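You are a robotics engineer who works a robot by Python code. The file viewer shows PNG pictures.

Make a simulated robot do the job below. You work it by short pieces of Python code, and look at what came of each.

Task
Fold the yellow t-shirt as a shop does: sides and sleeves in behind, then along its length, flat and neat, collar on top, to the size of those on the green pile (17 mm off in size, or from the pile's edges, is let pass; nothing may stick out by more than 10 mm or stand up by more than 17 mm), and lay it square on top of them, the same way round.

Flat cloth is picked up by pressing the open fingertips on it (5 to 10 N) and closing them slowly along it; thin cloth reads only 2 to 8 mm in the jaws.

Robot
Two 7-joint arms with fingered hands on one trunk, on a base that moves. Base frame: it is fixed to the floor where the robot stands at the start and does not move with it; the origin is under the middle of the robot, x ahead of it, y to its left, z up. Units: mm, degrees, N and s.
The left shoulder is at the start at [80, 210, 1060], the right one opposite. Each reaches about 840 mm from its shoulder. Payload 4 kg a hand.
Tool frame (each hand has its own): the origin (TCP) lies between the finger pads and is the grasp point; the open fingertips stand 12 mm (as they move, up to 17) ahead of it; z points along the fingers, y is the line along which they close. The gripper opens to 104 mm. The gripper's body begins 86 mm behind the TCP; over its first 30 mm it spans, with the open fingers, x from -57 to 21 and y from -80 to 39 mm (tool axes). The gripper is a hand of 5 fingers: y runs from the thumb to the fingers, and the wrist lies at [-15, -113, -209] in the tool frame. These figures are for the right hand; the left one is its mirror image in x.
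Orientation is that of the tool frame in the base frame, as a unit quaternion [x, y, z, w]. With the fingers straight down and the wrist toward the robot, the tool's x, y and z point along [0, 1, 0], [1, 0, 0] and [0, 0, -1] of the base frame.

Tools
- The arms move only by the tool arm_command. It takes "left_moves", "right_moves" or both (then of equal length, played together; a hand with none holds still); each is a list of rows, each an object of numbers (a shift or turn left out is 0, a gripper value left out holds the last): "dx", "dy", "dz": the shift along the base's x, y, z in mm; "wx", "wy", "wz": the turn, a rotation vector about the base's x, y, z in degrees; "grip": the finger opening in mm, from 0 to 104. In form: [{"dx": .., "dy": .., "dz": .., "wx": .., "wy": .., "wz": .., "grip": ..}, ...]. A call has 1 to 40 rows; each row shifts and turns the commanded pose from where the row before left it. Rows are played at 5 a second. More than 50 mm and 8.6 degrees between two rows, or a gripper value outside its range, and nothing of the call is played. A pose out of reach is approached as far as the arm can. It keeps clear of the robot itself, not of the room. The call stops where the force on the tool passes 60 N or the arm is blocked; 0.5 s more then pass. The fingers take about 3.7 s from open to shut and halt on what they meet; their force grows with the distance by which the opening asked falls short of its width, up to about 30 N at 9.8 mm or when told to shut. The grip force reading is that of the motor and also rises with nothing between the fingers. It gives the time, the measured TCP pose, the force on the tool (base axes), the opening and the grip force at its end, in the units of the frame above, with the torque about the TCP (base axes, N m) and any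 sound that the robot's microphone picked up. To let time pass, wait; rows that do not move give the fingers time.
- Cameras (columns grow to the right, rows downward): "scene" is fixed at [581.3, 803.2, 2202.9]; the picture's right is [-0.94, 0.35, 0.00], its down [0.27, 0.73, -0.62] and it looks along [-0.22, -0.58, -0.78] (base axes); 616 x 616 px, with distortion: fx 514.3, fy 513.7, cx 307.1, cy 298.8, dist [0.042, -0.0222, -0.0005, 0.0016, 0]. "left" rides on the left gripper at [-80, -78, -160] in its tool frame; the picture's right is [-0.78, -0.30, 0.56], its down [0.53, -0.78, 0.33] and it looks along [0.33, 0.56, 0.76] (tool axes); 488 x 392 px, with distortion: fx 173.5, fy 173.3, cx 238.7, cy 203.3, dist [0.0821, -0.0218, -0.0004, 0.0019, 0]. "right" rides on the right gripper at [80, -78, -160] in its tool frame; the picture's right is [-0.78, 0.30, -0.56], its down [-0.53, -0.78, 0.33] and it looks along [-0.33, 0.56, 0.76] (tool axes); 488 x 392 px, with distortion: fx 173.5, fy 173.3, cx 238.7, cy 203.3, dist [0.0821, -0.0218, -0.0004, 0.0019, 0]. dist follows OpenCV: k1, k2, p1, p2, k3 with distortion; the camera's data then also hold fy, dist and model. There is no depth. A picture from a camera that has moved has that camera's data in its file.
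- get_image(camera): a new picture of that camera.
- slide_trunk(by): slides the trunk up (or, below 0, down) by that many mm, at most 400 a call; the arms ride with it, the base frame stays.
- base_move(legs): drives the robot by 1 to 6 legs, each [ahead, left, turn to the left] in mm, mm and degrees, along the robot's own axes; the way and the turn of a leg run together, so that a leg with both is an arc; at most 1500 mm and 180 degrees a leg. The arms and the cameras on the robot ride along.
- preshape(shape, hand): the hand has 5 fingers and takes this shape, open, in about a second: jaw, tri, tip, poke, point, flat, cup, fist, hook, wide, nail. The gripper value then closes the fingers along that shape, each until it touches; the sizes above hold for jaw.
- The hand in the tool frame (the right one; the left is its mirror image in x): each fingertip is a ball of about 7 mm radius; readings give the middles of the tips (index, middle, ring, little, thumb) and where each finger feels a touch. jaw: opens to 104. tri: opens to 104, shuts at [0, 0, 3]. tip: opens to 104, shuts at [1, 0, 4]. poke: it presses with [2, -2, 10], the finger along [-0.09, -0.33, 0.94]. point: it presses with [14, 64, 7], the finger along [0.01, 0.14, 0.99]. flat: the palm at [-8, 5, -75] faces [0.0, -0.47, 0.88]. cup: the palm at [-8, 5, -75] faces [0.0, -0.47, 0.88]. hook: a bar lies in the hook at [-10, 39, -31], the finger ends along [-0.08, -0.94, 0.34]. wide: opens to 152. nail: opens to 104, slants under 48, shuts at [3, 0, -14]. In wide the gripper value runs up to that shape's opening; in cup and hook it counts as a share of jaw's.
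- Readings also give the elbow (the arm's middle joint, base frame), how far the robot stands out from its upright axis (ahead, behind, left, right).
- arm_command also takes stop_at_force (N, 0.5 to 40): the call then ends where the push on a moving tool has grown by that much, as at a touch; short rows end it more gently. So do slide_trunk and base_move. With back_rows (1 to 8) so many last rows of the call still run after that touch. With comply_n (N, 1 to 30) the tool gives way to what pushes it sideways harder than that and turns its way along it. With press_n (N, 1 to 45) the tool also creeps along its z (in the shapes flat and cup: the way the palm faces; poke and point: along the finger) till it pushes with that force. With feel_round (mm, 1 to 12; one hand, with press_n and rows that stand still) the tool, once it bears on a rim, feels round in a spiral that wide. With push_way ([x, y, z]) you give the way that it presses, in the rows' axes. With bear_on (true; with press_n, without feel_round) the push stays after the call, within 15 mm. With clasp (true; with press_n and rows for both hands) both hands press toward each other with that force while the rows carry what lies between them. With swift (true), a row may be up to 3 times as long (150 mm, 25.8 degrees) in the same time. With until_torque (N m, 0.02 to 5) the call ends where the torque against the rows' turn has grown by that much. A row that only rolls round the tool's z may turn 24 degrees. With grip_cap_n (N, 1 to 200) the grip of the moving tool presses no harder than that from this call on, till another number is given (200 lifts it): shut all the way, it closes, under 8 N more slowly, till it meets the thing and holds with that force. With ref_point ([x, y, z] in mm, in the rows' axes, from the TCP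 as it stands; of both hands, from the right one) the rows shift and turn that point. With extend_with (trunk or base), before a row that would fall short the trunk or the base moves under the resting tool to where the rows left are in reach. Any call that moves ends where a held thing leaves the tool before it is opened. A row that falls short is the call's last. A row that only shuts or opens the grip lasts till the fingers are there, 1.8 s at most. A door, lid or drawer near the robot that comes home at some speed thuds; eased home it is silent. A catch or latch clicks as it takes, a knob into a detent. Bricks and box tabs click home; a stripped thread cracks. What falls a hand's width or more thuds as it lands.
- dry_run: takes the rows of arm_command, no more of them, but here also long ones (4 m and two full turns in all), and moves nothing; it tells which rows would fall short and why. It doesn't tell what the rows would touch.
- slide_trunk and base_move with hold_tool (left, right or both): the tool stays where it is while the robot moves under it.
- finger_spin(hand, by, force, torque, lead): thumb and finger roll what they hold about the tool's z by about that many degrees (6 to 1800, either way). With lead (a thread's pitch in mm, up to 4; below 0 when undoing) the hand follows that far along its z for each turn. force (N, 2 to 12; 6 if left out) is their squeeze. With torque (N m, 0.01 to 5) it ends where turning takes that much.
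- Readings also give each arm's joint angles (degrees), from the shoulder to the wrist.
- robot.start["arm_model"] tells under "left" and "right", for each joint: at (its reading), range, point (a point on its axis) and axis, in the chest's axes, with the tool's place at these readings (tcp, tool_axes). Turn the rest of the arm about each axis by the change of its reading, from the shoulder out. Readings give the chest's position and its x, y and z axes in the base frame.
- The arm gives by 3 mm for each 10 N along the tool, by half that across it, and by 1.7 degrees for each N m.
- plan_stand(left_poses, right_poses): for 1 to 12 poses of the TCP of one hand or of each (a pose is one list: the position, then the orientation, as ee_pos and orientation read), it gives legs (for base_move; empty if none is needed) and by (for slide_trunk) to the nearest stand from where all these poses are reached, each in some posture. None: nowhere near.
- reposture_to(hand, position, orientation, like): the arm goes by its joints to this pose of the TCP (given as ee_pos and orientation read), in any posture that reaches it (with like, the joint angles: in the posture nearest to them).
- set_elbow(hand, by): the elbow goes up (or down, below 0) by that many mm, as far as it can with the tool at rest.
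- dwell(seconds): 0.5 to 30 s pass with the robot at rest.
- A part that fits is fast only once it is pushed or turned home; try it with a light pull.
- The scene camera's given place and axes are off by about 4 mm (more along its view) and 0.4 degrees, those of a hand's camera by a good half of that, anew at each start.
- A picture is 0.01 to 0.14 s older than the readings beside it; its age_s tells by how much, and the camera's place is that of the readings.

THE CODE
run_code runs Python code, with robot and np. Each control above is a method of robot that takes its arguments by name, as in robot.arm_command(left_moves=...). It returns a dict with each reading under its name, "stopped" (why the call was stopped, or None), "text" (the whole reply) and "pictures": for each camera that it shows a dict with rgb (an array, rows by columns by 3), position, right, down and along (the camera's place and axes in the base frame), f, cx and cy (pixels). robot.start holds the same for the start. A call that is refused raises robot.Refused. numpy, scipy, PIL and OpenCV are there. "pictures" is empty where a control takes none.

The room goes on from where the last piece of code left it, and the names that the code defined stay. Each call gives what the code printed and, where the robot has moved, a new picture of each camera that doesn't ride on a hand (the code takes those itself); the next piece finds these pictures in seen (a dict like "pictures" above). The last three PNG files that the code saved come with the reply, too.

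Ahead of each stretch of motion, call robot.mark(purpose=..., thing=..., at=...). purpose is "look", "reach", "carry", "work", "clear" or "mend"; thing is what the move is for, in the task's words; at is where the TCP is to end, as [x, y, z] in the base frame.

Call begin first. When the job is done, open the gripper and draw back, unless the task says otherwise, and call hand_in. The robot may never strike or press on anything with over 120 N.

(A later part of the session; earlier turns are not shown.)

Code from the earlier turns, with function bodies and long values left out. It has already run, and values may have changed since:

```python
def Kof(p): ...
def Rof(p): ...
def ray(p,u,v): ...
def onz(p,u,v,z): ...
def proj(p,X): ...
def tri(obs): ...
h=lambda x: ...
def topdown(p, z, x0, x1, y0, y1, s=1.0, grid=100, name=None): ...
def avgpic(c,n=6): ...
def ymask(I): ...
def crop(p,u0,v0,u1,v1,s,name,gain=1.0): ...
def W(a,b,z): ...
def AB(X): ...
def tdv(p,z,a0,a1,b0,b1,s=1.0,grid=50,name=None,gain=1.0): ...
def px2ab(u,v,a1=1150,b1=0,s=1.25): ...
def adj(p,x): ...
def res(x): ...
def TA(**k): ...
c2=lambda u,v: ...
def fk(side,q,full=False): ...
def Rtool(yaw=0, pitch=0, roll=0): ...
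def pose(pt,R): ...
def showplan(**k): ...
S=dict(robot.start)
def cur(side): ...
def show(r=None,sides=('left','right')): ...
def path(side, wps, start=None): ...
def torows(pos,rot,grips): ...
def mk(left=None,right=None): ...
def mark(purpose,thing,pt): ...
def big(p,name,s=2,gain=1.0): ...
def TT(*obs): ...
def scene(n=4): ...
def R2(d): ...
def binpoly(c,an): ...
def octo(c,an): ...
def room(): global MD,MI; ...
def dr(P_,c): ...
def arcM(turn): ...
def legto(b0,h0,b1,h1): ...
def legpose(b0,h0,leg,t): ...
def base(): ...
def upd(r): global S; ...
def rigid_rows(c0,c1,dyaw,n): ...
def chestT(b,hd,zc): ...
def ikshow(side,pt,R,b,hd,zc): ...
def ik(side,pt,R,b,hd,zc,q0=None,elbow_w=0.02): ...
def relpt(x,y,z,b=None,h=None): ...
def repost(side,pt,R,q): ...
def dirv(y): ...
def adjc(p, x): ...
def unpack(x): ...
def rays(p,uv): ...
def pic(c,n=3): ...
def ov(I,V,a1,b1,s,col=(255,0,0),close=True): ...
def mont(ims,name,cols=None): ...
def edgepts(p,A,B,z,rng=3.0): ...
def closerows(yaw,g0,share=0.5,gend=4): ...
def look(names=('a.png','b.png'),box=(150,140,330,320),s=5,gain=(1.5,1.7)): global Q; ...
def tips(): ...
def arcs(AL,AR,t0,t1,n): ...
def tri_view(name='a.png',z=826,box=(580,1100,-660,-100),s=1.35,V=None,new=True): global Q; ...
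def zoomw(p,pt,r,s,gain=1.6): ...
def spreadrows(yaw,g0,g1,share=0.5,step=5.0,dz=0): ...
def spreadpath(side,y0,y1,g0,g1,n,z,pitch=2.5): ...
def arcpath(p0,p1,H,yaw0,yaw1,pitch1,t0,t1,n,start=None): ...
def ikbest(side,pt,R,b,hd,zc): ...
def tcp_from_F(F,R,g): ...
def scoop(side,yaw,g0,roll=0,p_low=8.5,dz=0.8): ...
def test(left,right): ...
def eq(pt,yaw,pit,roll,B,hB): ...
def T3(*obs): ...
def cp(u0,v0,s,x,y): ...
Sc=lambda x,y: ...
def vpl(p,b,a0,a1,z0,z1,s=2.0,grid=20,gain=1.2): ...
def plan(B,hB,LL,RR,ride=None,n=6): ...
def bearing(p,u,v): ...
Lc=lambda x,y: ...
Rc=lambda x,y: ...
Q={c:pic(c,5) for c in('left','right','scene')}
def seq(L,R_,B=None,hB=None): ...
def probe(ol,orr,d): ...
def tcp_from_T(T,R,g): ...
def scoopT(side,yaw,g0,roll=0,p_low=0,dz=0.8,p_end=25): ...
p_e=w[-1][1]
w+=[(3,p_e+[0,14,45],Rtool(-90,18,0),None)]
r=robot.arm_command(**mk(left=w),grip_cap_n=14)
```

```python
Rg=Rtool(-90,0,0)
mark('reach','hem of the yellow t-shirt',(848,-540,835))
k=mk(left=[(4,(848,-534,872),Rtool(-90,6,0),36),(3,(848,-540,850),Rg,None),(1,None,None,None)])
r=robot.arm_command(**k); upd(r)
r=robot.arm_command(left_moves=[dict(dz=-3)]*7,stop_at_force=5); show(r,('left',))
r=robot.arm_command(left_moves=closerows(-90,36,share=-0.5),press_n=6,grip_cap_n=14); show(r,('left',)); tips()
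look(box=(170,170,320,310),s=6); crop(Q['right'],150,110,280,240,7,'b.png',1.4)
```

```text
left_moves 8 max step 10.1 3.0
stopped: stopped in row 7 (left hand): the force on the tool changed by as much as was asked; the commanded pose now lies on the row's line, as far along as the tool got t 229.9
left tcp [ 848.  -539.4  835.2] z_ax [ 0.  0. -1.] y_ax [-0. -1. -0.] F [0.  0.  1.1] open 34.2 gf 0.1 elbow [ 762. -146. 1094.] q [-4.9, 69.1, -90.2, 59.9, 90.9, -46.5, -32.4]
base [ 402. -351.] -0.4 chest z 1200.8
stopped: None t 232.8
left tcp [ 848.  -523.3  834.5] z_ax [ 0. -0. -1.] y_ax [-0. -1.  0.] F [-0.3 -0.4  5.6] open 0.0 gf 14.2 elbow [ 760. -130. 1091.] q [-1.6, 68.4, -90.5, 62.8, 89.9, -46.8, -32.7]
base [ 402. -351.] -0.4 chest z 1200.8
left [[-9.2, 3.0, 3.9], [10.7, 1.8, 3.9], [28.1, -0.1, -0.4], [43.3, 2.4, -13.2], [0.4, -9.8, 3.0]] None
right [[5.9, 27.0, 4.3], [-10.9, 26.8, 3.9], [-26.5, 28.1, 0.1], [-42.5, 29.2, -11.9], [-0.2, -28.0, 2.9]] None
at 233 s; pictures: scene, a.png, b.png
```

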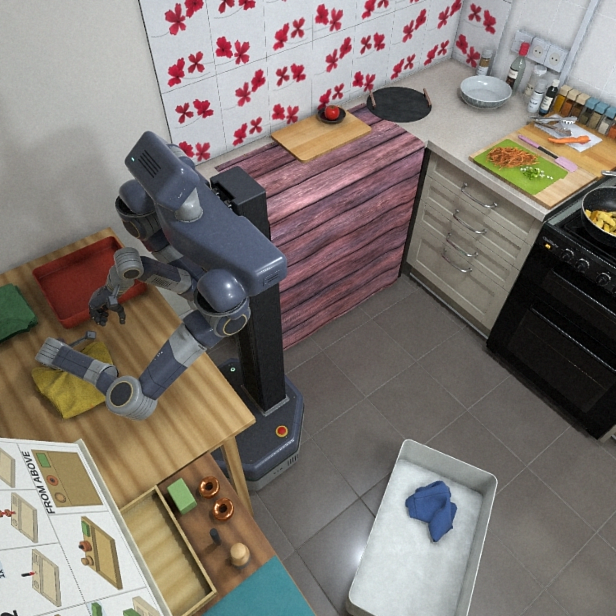

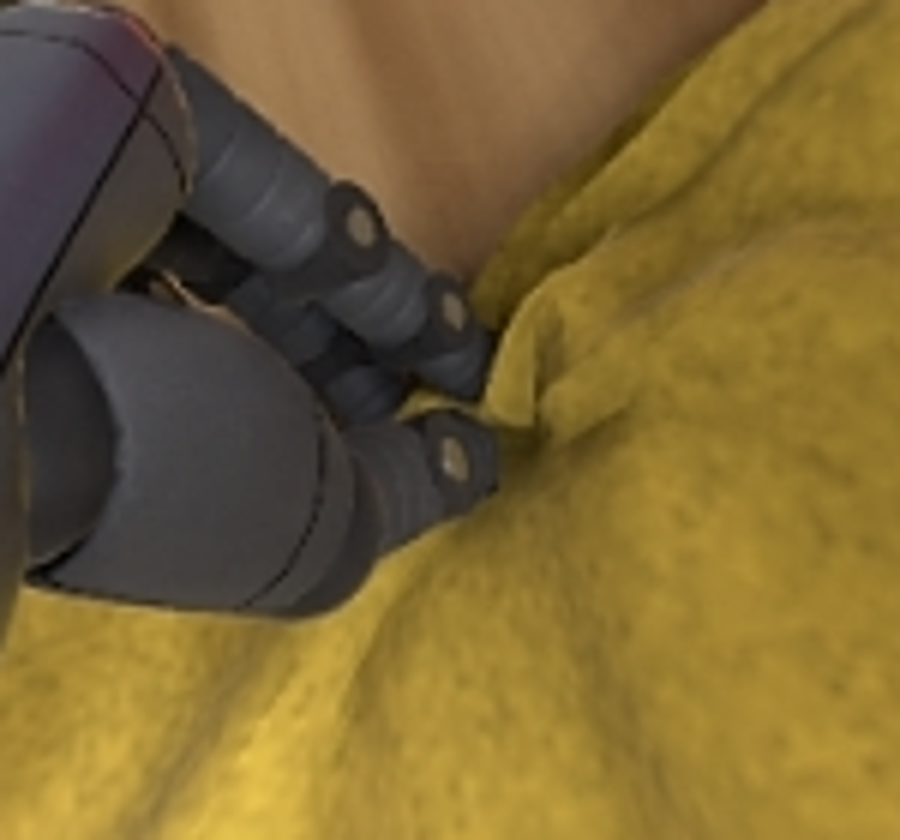

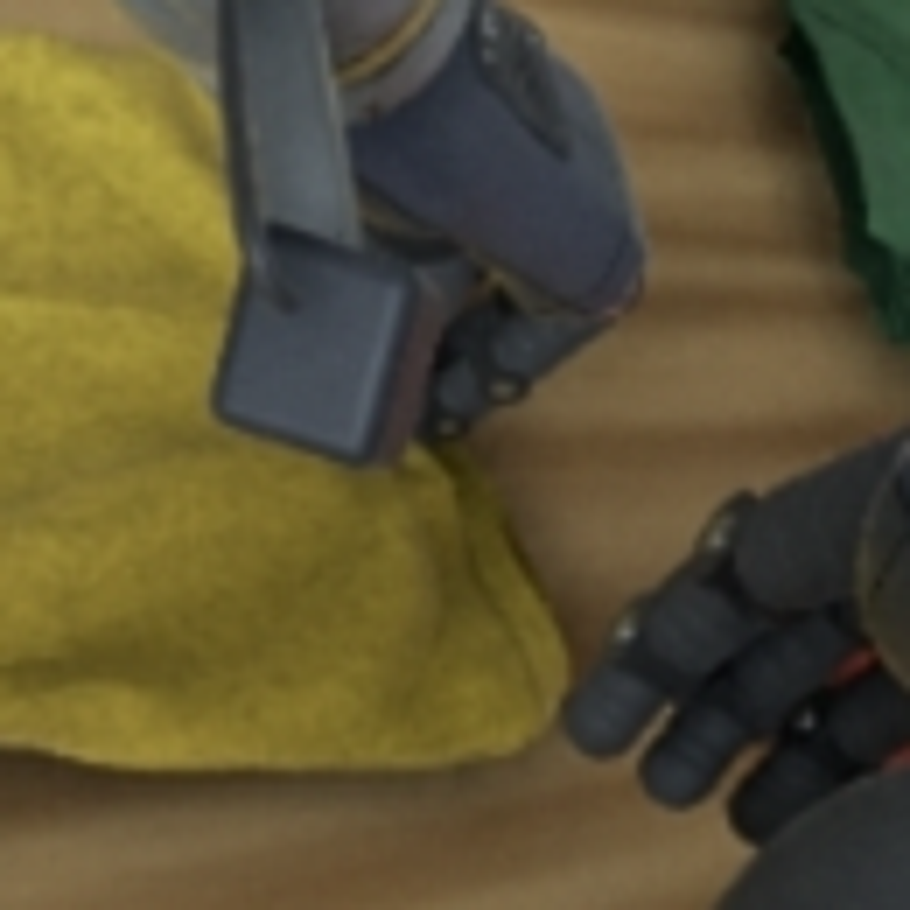

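```python
mark('mend','hem of the yellow t-shirt (open the cross fold)',(848,-470,945))
r=robot.arm_command(**mk(left=[(3,(848,-518,868),Rtool(-90,5,0),None),(4,(848,-470,945),Rtool(-90,12,0),None)])); show(r,('left',))
look(box=None); Q['scene']=pic('scene',3); crop(Q['scene'],10,300,160,440,6,'c.png',1.2)
```

```text
left_moves 7 max step 28.5 1.7
stopped: None t 234.9
left tcp [ 847.8 -470.4  942.3] z_ax [ 0.   -0.21 -0.98] y_ax [ 0.   -0.98  0.21] F [ 1.9 -2.3 -1.9] open 0.0 gf 13.6 elbow [ 745.  -39. 1099.] q [17.3, 70.5, -83.4, 82.6, 95.1, -50.6, -34.6]
base [ 402. -351.] -0.4 chest z 1200.6
at 235 s; pictures: scene, a.png, b.png, c.png
```

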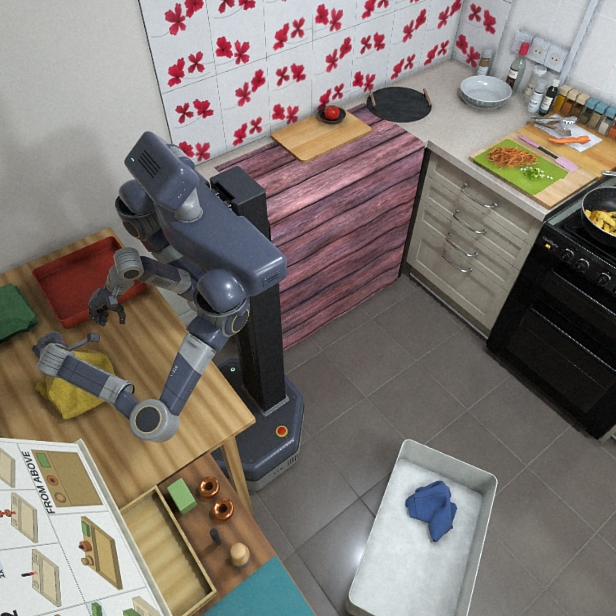

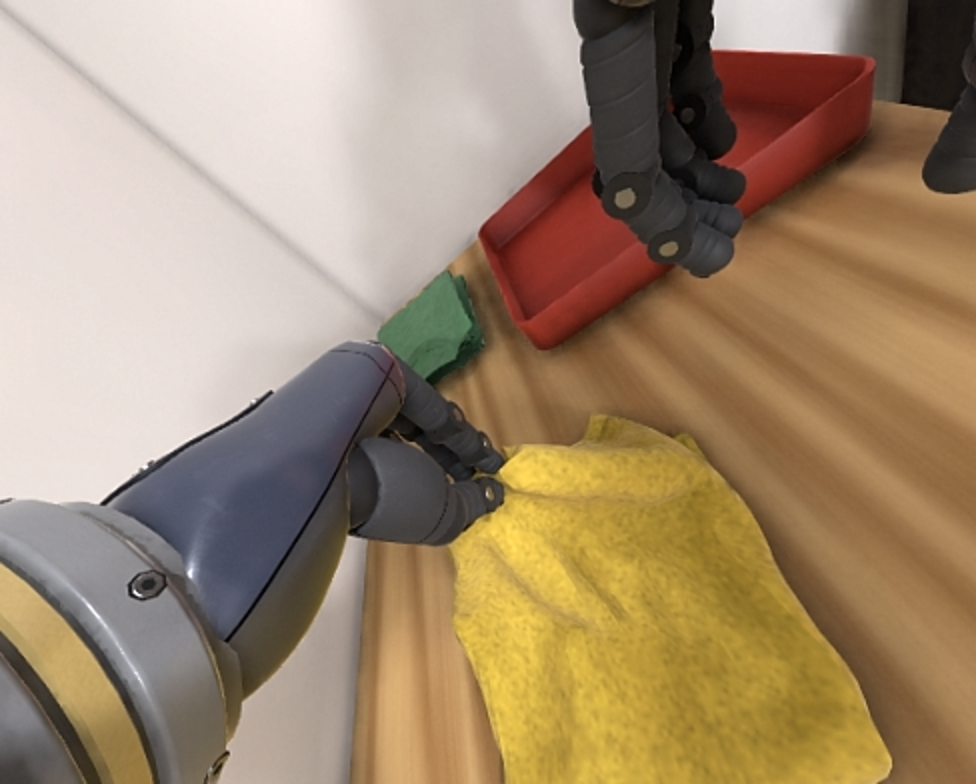

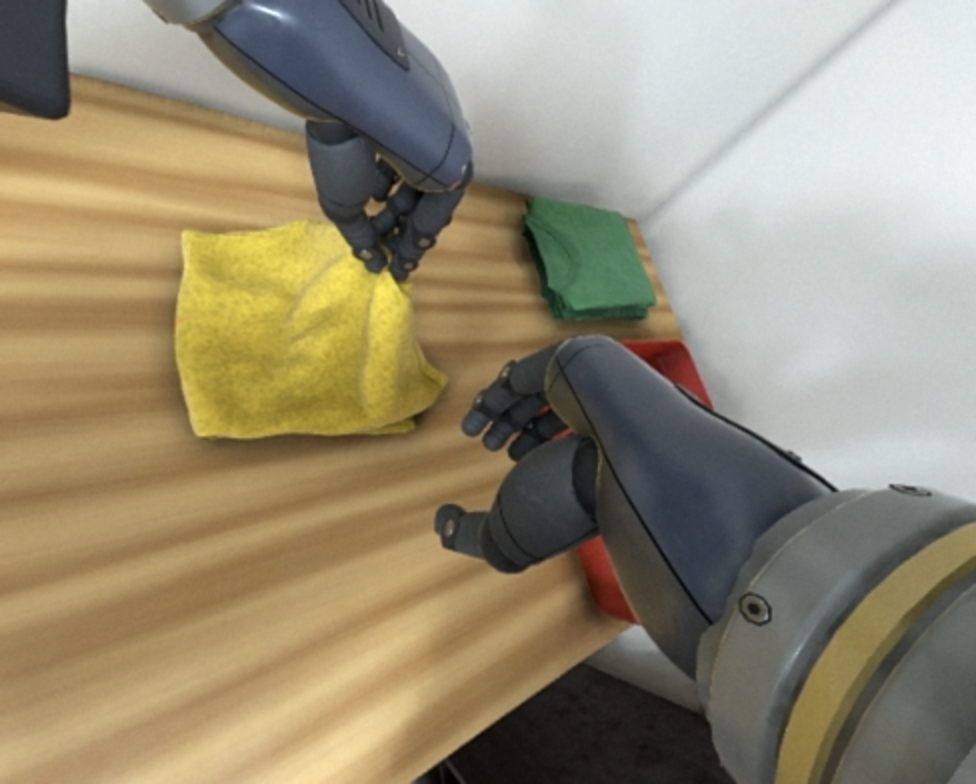

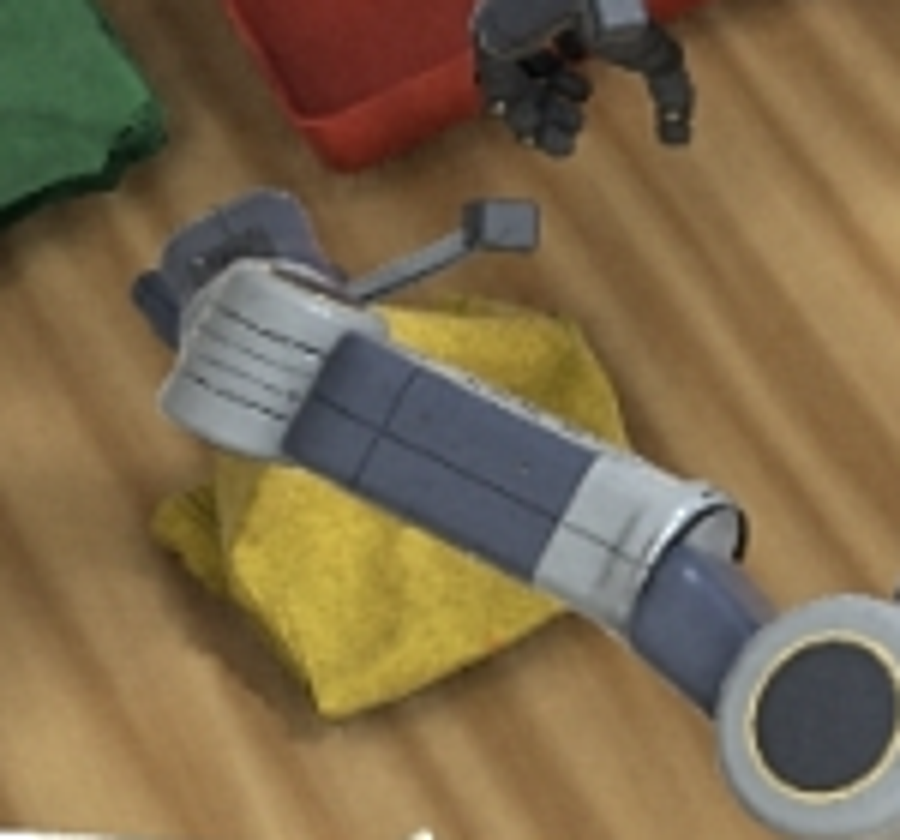

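```python
mark('mend','hem of the yellow t-shirt (open the cross fold)',(848,-160,900))
L=[(3,(848,-400,1002),Rtool(-90,14,0),None),(3,(848,-310,1015),Rtool(-90,14,0),None),(3,(848,-215,975),Rtool(-90,12,0),None),(3,(848,-160,915),Rtool(-90,10,0),None)]
k=mk(left=L); t=robot.dry_run(**k)['text']; print(t[:500])
pos,rot,_=path('left',L)
for p,R_ in zip(pos[-4:],rot[-4:].as_matrix()): print('wrist',(p+AB(R_@np.array([15,-113,-209]))).round())
```

```text
left_moves 12 max step 37.2 0.7
every row is in reach
left fingertips at the last pose, as now bent (base frame): [[852.0, 98.0, 910.0], [868.0, 105.0, 911.0], [883.0, 113.0, 915.0], [898.0, 117.0, 928.0], [855.0, 112.0, 910.0]]
wrist [ 863.  -61. 1156.]
wrist [ 863.  -41. 1140.]
wrist [ 863.  -25. 1122.]
wrist [ 863.  -12. 1101.]
at 235 s; pictures: scene
```

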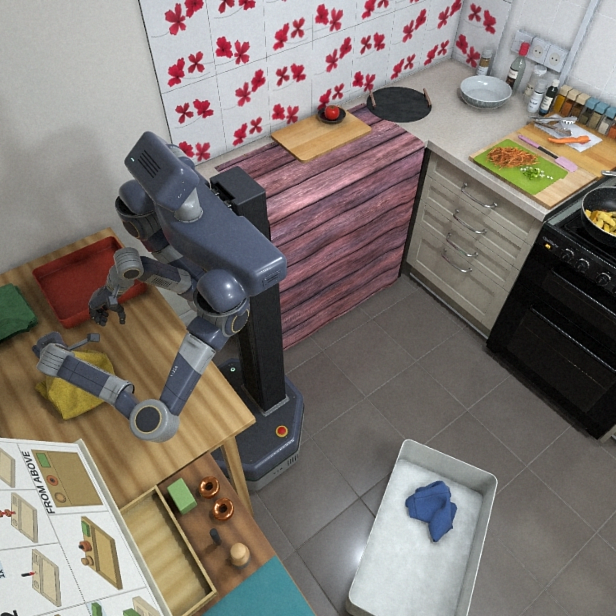

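```python
L=[(3,(848,-400,1002),Rtool(-88,8,4),None),(3,(848,-310,1012),Rtool(-86,3,8),None),(3,(848,-218,970),Rtool(-85,0,10),None),(3,(848,-165,910),Rtool(-85,0,10),None)]
k=mk(left=L); t=robot.dry_run(**k)['text']; print(t[:100])
pos,rot,_=path('left',L)
for p,R_ in zip(pos[-5:],rot[-5:].as_matrix()): print('wrist',(p+AB(R_@np.array([15,-113,-209]))).round())
if t.startswith('every'):
    r=robot.arm_command(**k); show(r,('left',))
    tri_view('a.png',z=830,box=(680,1020,-600,-100),s=1.6)
    big(Q['left'],'b.png',2,1.3); big(Q['right'],'c.png',2,1.4)
```

```text
left_moves 12 max step 36.5 2.3
every row is in reach
left fingertips at the last pose, as now bent (base frame): [[855.0, 94.0, 904
wrist [ 820. -130. 1195.]
wrist [ 817. -107. 1178.]
wrist [ 817.  -86. 1161.]
wrist [ 817.  -68. 1141.]
wrist [ 817.  -54. 1118.]
stopped: None t 238.9
left tcp [ 847.6 -164.9  909.1] z_ax [ 0.17  0.01 -0.99] y_ax [ 0.08 -1.    0.  ] F [-0.6  0.7  0.4] open 0.0 gf 13.5 elbow [ 575.  125. 1096.] q [66.7, 69.5, -90.5, 100.1, 95.4, -64.1, -60.6]
base [ 402. -351.] -0.4 chest z 1200.4
at 239 s; pictures: scene, a.png, b.png, c.png
```

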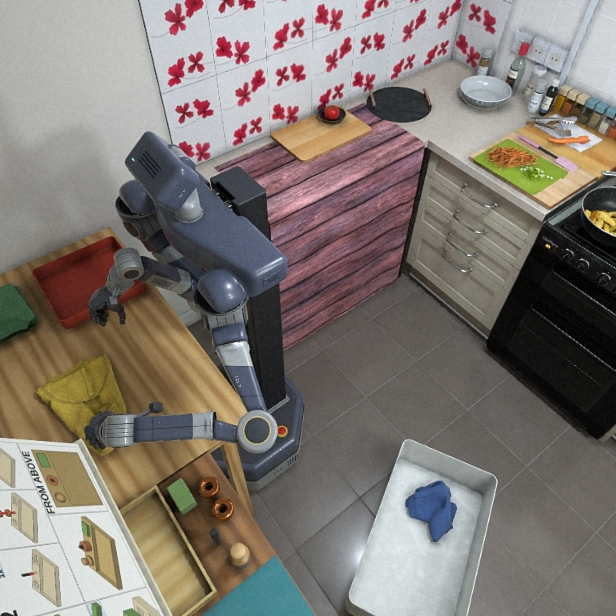

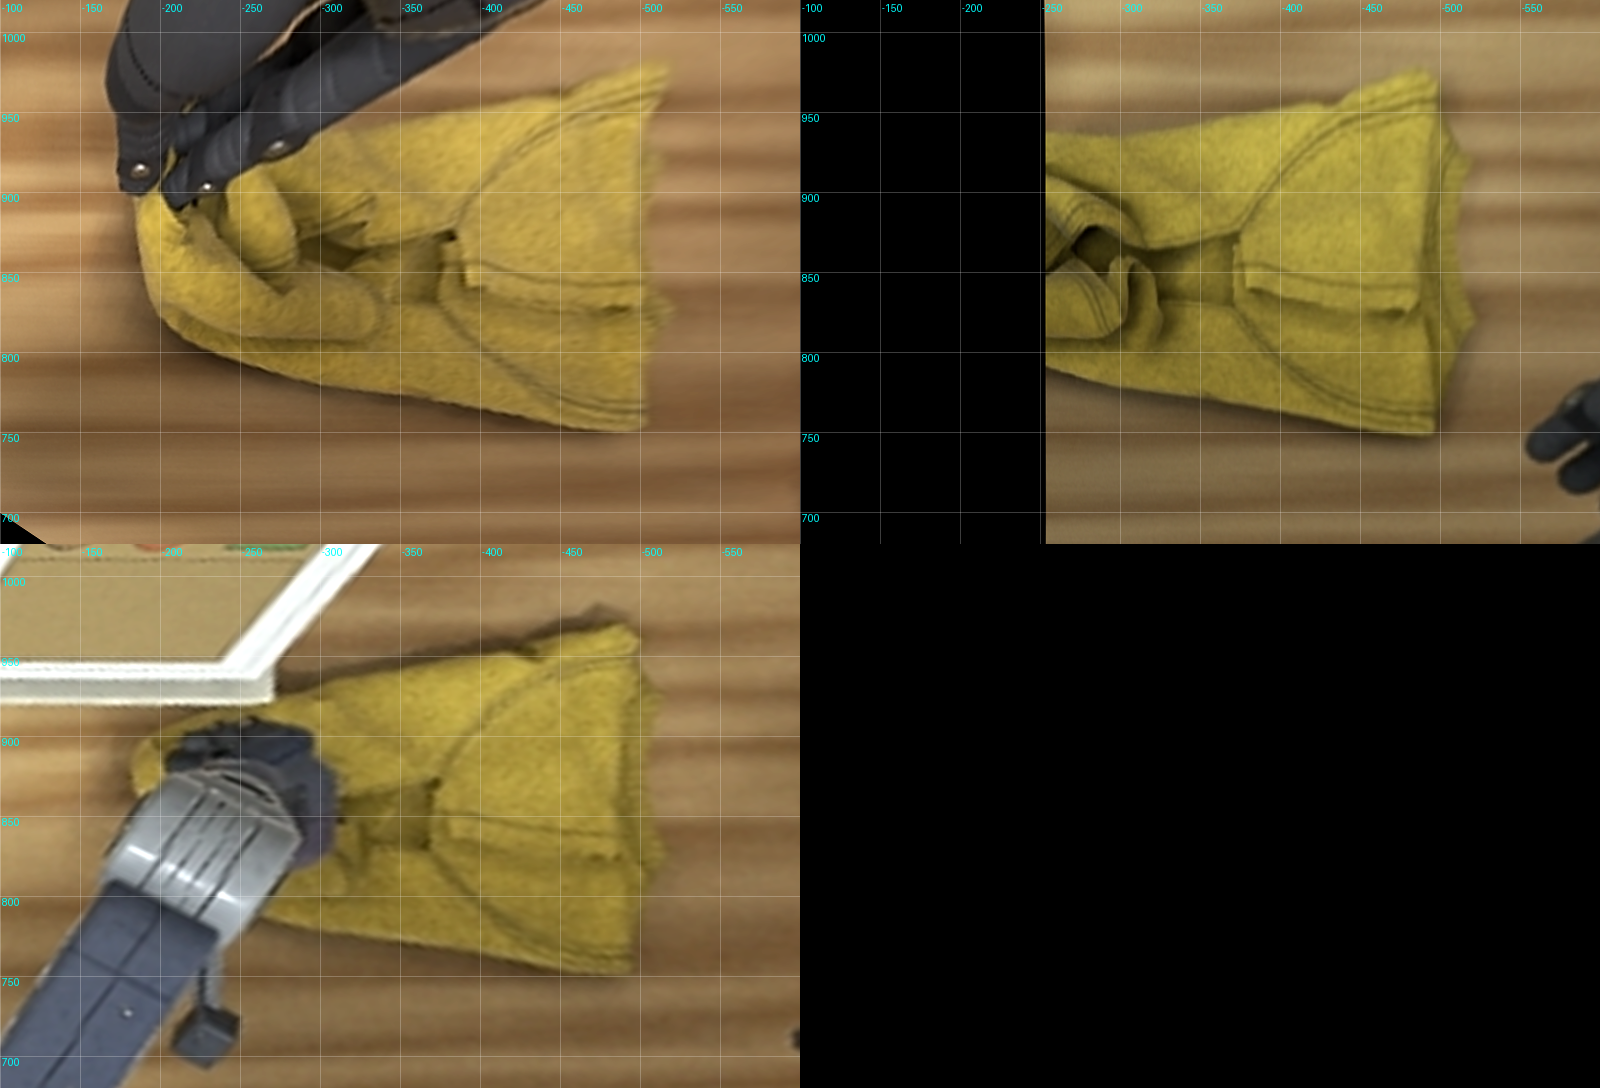

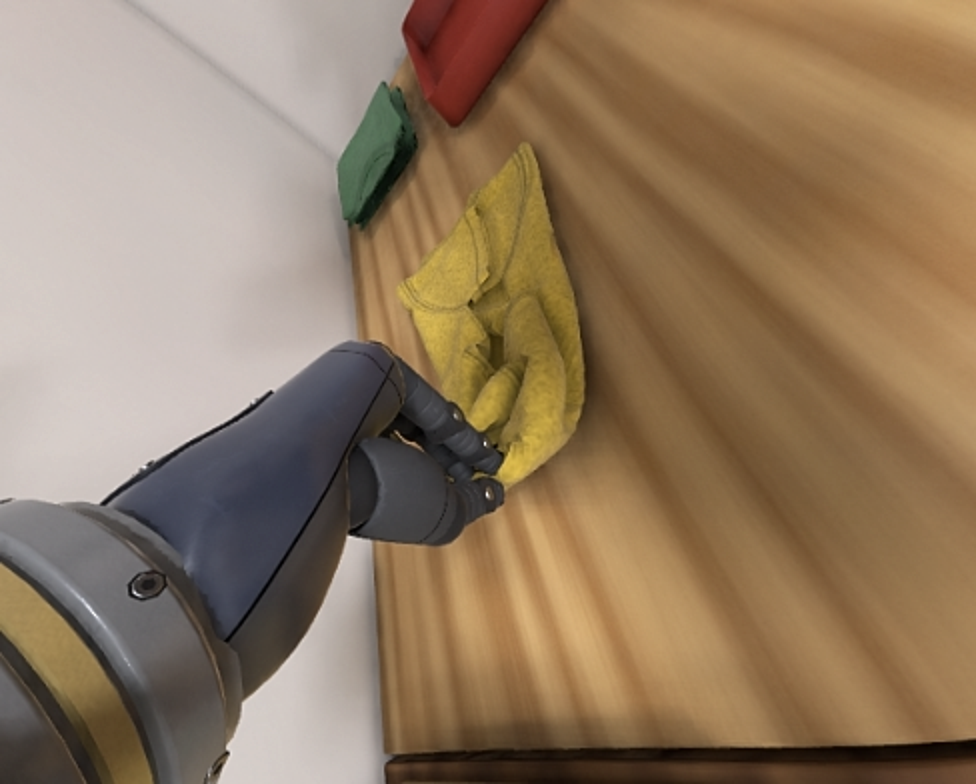

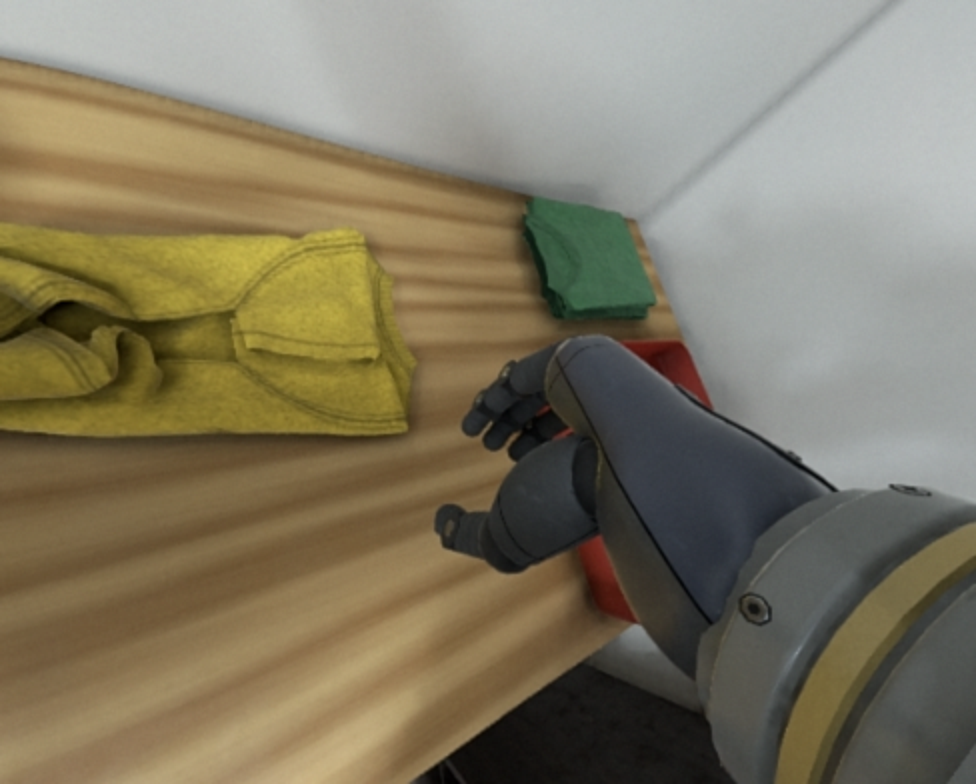

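```python
mark('mend','hem of the yellow t-shirt (open the cross fold)',(850,-102,838))
L=[(3,(849,-122,868),Rtool(-85,2,10),None),(3,(850,-102,838),Rtool(-85,5,10),None)]
k=mk(left=L); t=robot.dry_run(**k)['text']; print(t[:100])
if t.startswith('every'):
    r=robot.arm_command(**k); show(r,('left',))
    tri_view('a.png',z=830,box=(680,1020,-560,-60),s=1.6)
    big(Q['left'],'b.png',2,1.3)
```

```text
left_moves 6 max step 22.8 1.0
every row is in reach
left fingertips at the last pose, as now bent (base frame): [[838.0, 154.0, 83
stopped: None t 240.6
left tcp [ 850.2 -102.3  838.5] z_ax [ 0.19 -0.08 -0.98] y_ax [ 0.07 -0.99  0.09] F [ 0.1 -1.7  1.3] open 0.0 gf 14.0 elbow [ 530.  115. 1053.] q [75.2, 60.0, -93.6, 86.6, 100.4, -66.0, -85.5]
base [ 402. -351.] -0.4 chest z 1201.5
at 241 s; pictures: scene, a.png, b.png
```

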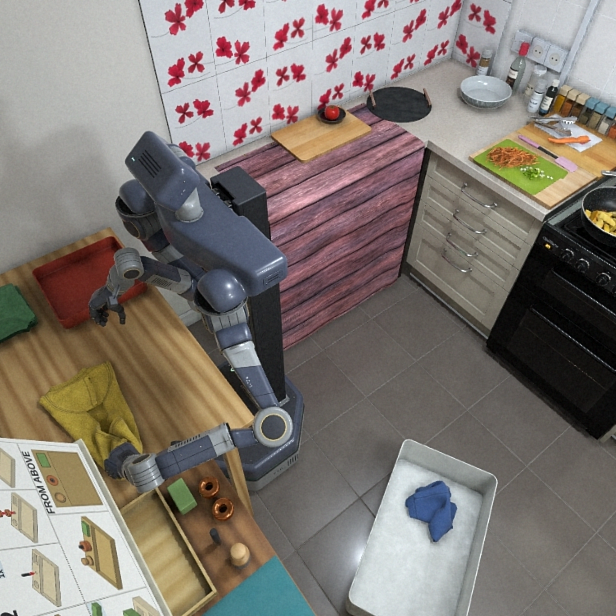

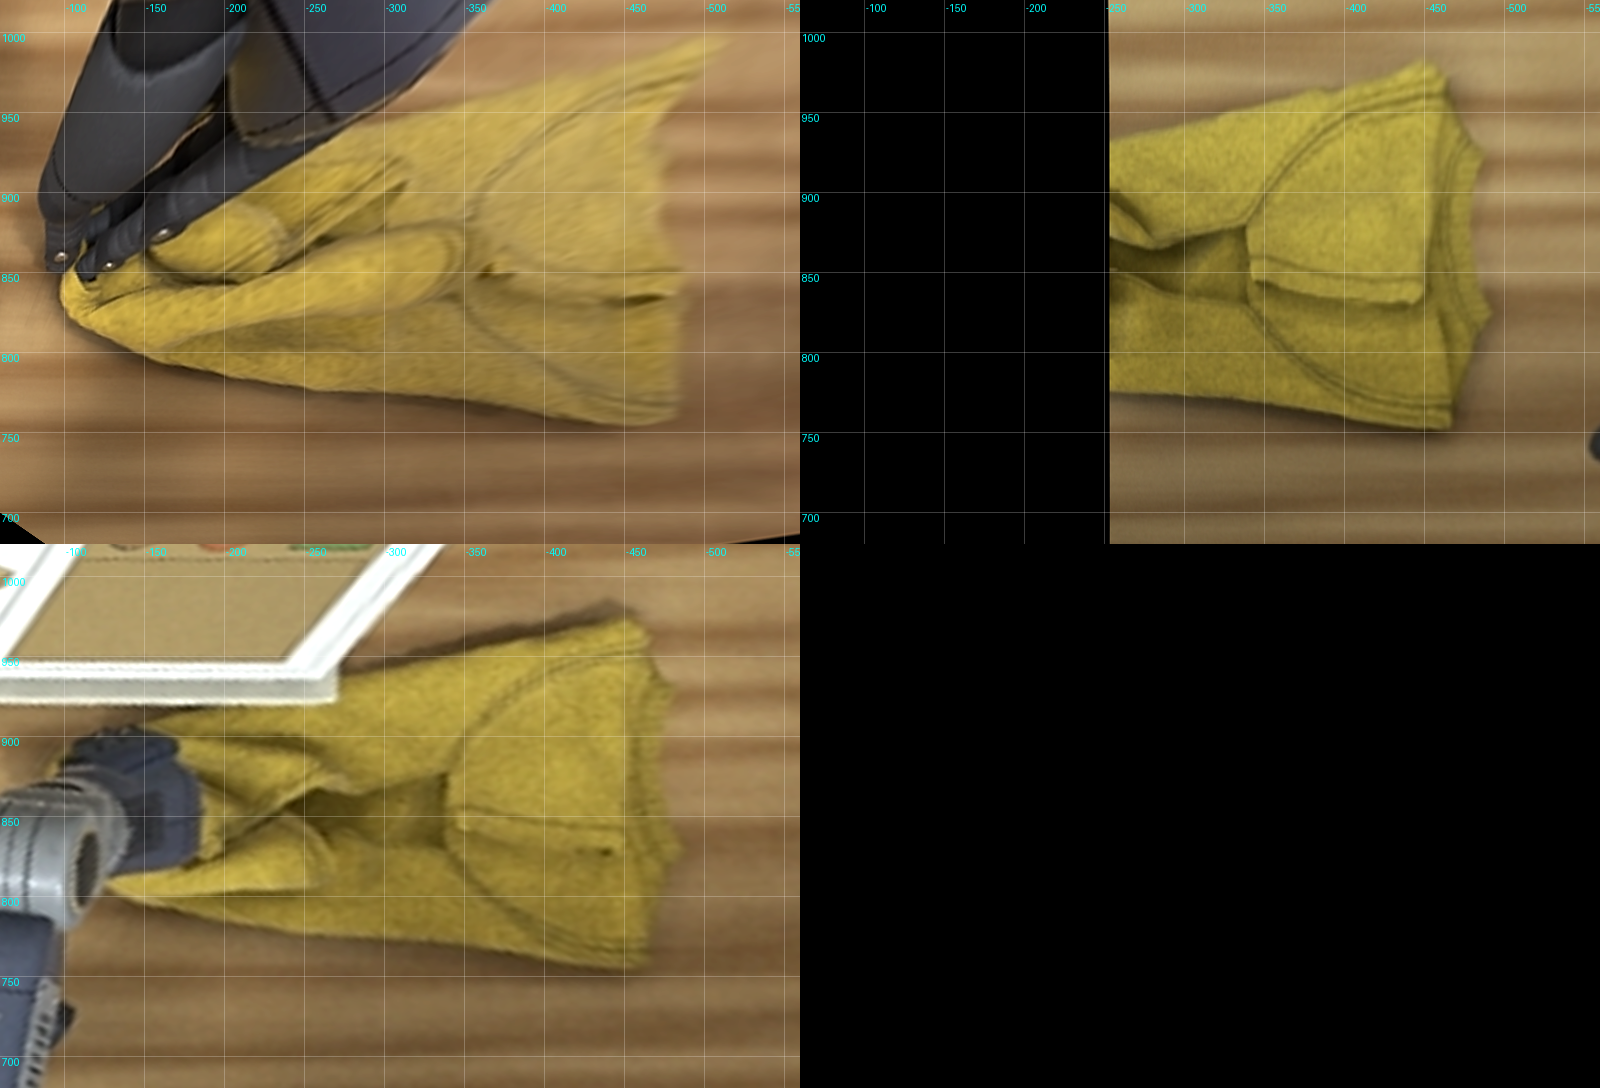

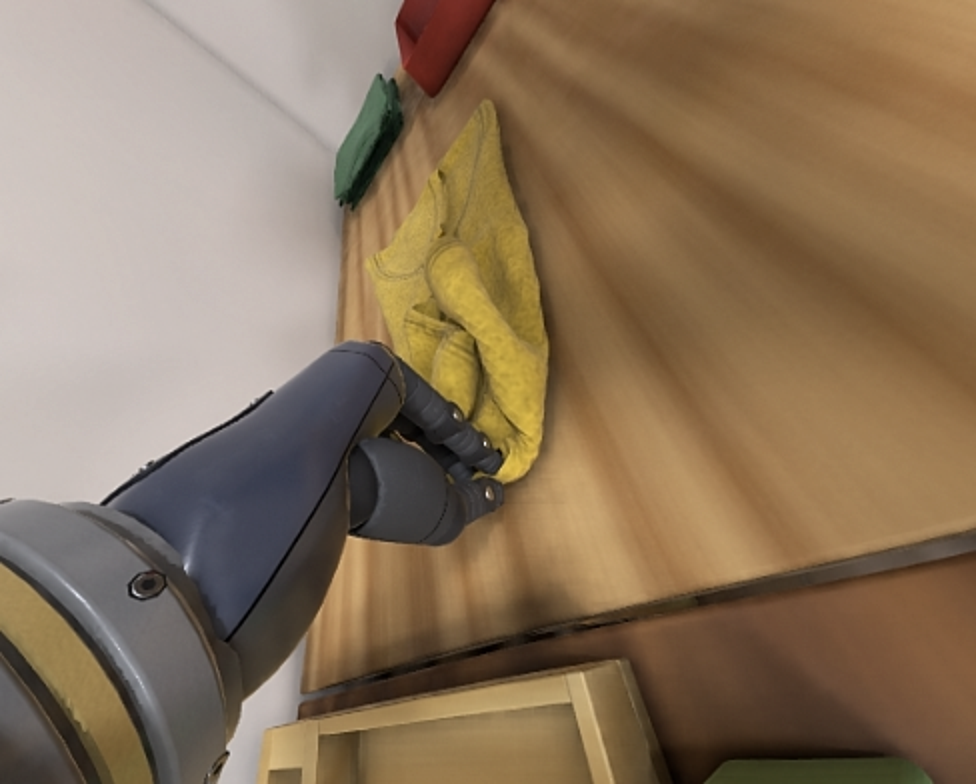

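```python
b,hd=base()
def jpath(side,q0,q1,zc=1201):
    pc,Rc=chestT(*base(),zc)
    for u in np.linspace(0,1,9):
        q=np.array(q0)+(np.array(q1)-q0)*u; T,Rt,pts,_=fk(side,q,True)
        print(round(u,2),'elbow',AB(Rc@pts[3]+pc).round(),'wrist',AB(Rc@pts[5]+pc).round(),'tcp',AB(Rc@T+pc).round())
for pt in ((860,-470,990),(872,-462,840),(872,-540,840)):
    qn=ikbest('right',pt,Rtool(89,0,0),b,hd,1201)
qn=ikbest('right',(850,-480,990),Rtool(80,0,0),b,hd,1201)
jpath('right',S['right_joint angles'],qn)
```

```text
r [ 860 -470  990] q [ 41.  63. -61.  90.  90. -92. -47.] err 0.0 0.0 elbow [ 664. -748. 1059.]
r [ 872 -462  840] q [ 43.  50. -73.  80.  80. -78. -63.] err 0.0 0.0 elbow [ 630. -729. 1005.]
r [ 872 -540  840] q [ 52.  52. -73.  77.  84. -83. -73.] err 0.0 0.0 elbow [ 604. -755. 1012.]
r [ 850 -480  990] q [ 46.  61. -62.  97.  86. -90. -38.] err 0.0 0.0 elbow [ 643. -760. 1050.]
0.0 elbow [ 415. -408.  950.] wrist [ 592. -435. 1192.] tcp [ 688. -471.  976.]
0.12 elbow [ 471. -385.  957.] wrist [ 622. -428. 1214.] tcp [ 749. -397. 1015.]
0.25 elbow [ 537. -383.  966.] wrist [ 651. -426. 1241.] tcp [ 802. -346. 1074.]
0.38 elbow [ 603. -407.  975.] wrist [ 679. -429. 1265.] tcp [ 838. -316. 1128.]
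0.5 elbow [ 660. -455.  987.] wrist [ 708. -436. 1283.] tcp [ 860. -304. 1156.]
0.62 elbow [ 697. -523. 1000.] wrist [ 741. -448. 1288.] tcp [ 875. -311. 1146.]
0.75 elbow [ 709. -604. 1015.] wrist [ 779. -472. 1276.] tcp [ 884. -344. 1104.]
0.88 elbow [ 691. -687. 1032.] wrist [ 819. -519. 1246.] tcp [ 878. -404. 1045.]
1.0 elbow [ 643. -760. 1050.] wrist [ 845. -594. 1199.] tcp [ 850. -480.  990.]
at 241 s; pictures: none, as the robot has not moved
```

```python
mark('mend','collar of the yellow t-shirt (hold it while the hem is spread)',(866,-470,960))
qn=ikbest('right',(866,-470,960),Rtool(86,0,0),b,hd,1201)
r=repost('right',(866,-470,960),Rtool(86,0,0),qn); show(r,('right',))
mark('mend','hem corners of the yellow t-shirt',(830,-170,935))
pl,_=cur('left')
L=[(3,pl+[0,6,1],None,24),(3,(846,-104,890),Rtool(-78,3,8),36),(4,(825,-165,940),Rtool(-55,0,4),None)]
k=mk(left=L); t=robot.dry_run(**k)['text']; print(t[:100])
if t.startswith('every'):
    r=robot.arm_command(**k); show(r,('left',))
    tri_view('a.png',z=835,box=(700,1020,-540,-40),s=1.6)
    big(Q['left'],'b.png',2,1.3); big(Q['right'],'c.png',2,1.4)
```

```text
r [ 866 -470  960] q [ 42.  60. -63.  90.  86. -89. -48.] err 0.0 0.0 elbow [ 653. -745. 1043.]
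stopped: None t 246.1
right tcp [ 866.6 -470.2  959.9] z_ax [-0.  0. -1.] y_ax [0.07 1.   0.  ] F [ 0.8 -0.9  0.5] open 39.2 gf 0.2 elbow [ 653. -750. 1043.] q [43.0, 60.1, -63.7, 90.5, 86.1, -88.3, -47.0]
base [ 402. -351.] -0.4 chest z 1200.8
left_moves 10 max step 25.1 6.0
every row is in reach
left fingertips at the last pose, as now bent (base frame): [[836.0, 86.0, 934
stopped: None t 249.2
left tcp [ 825.5 -163.7  939.6] z_ax [ 0.06  0.04 -1.  ] y_ax [ 0.57 -0.82 -0.  ] F [ 1.4 -0.2 -2.7] open 33.1 gf 0.0 elbow [ 546.  141. 1122.] q [73.3, 74.4, -92.2, 114.8, 80.5, -57.6, -16.5]
base [ 402. -351.] -0.4 chest z 1201.2
at 249 s; pictures: scene, a.png, b.png, c.png
```

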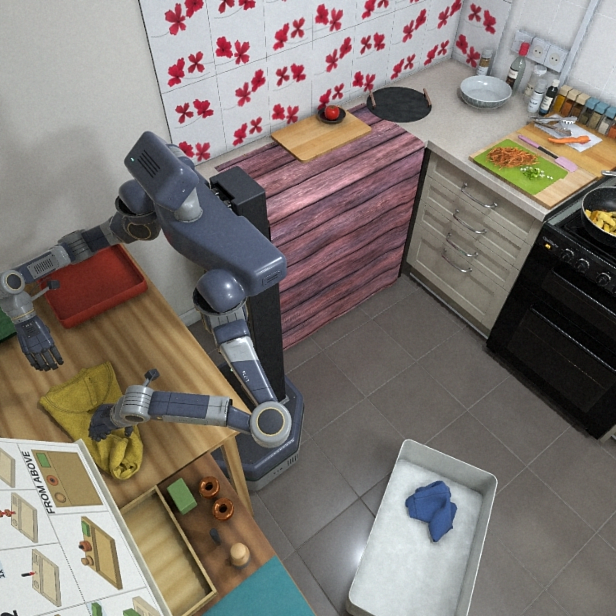

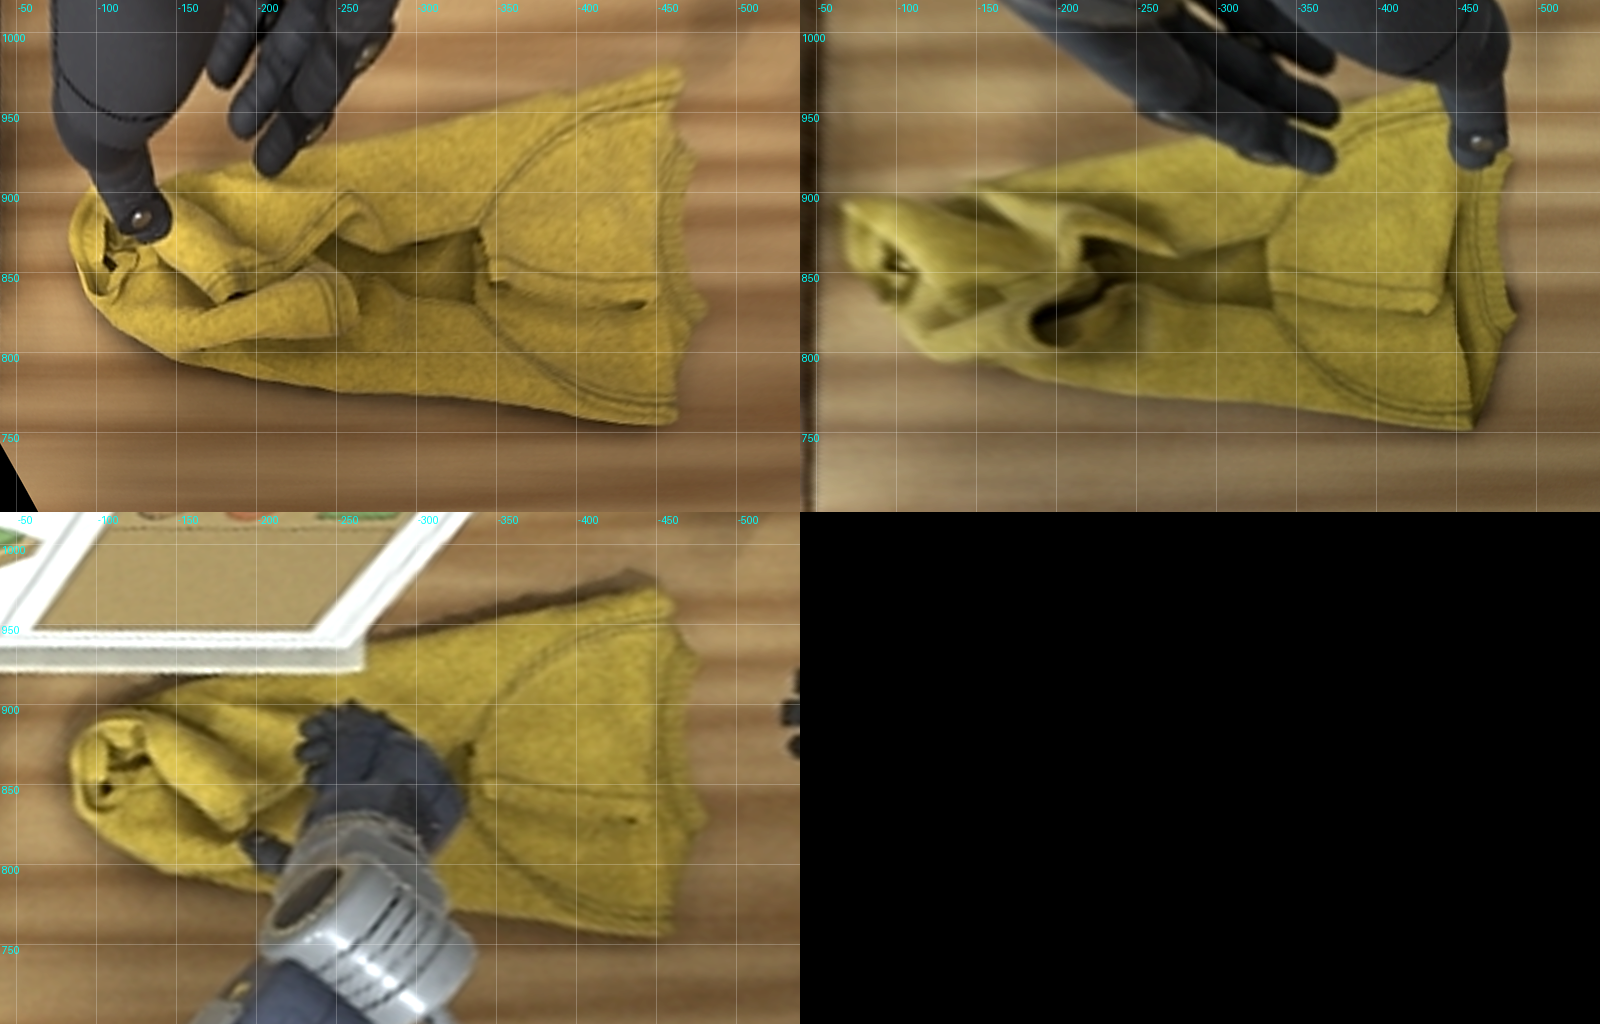

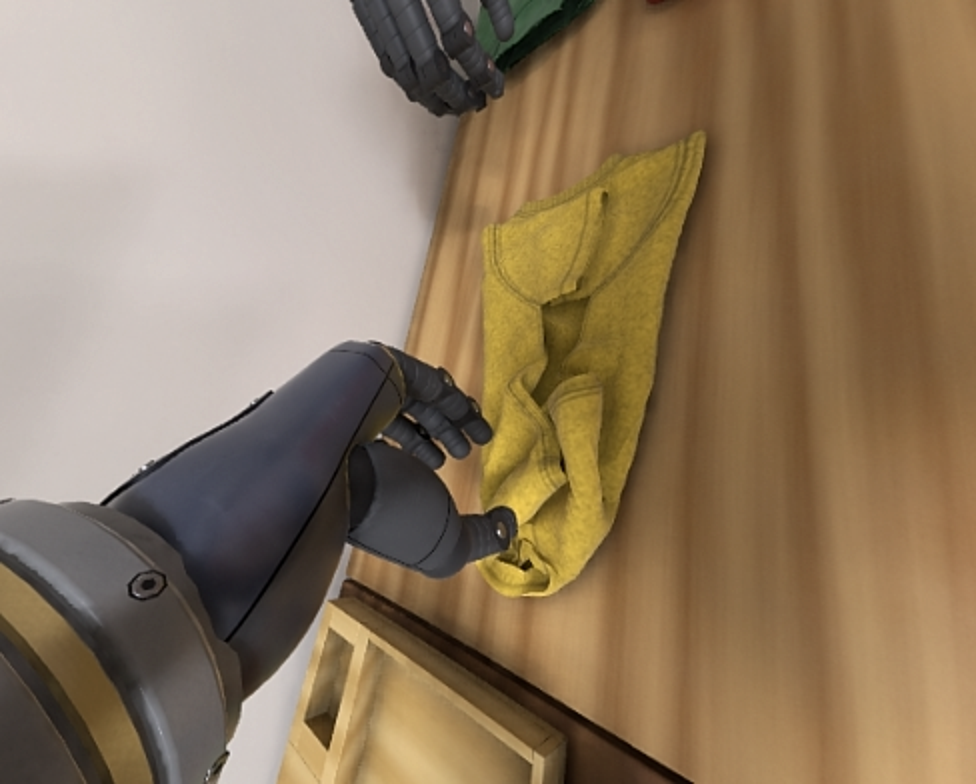

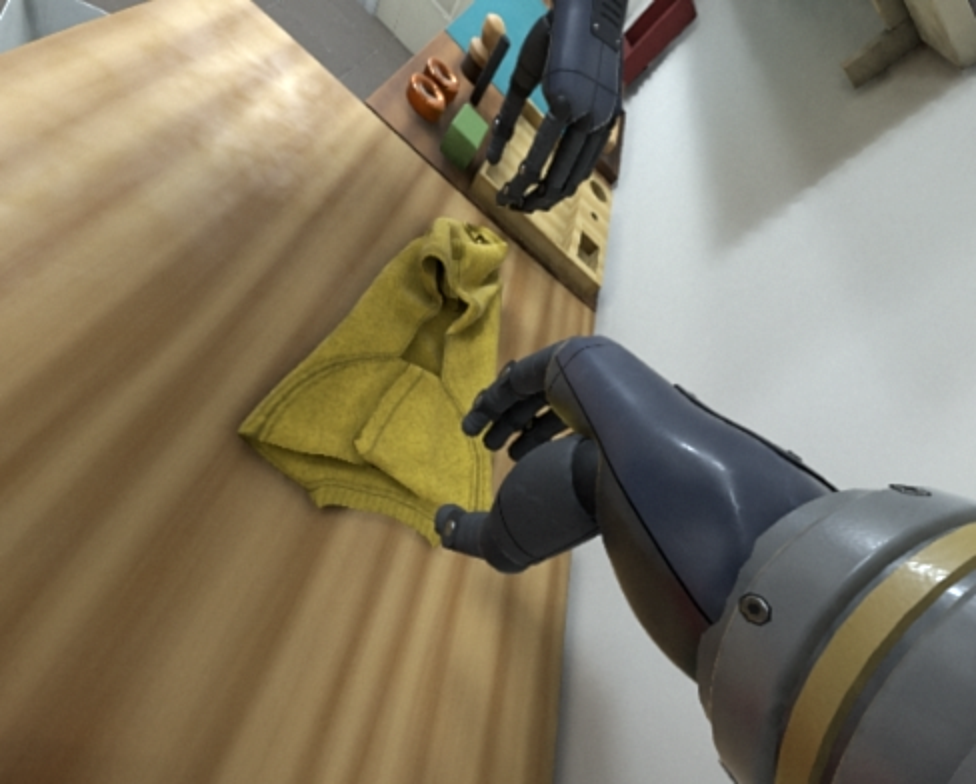

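```python
Q={c:pic(c,6) for c in('left','right','scene')}
QD=Q
crop(Q['left'],225,140,345,310,7,'a.png',1.5); crop(Q['right'],185,95,265,195,11,'b.png',1.6); crop(Q['scene'],80,400,160,490,11,'c.png',1.2)
for c in Q: print(c,np.round(AB(np.array(Q[c]['position'])),0))
```

```text
left [ 709. -156. 1092.]
right [ 785. -537. 1122.]
scene [ 797.  592. 2208.]
at 249 s; pictures: a.png, b.png, c.png
```

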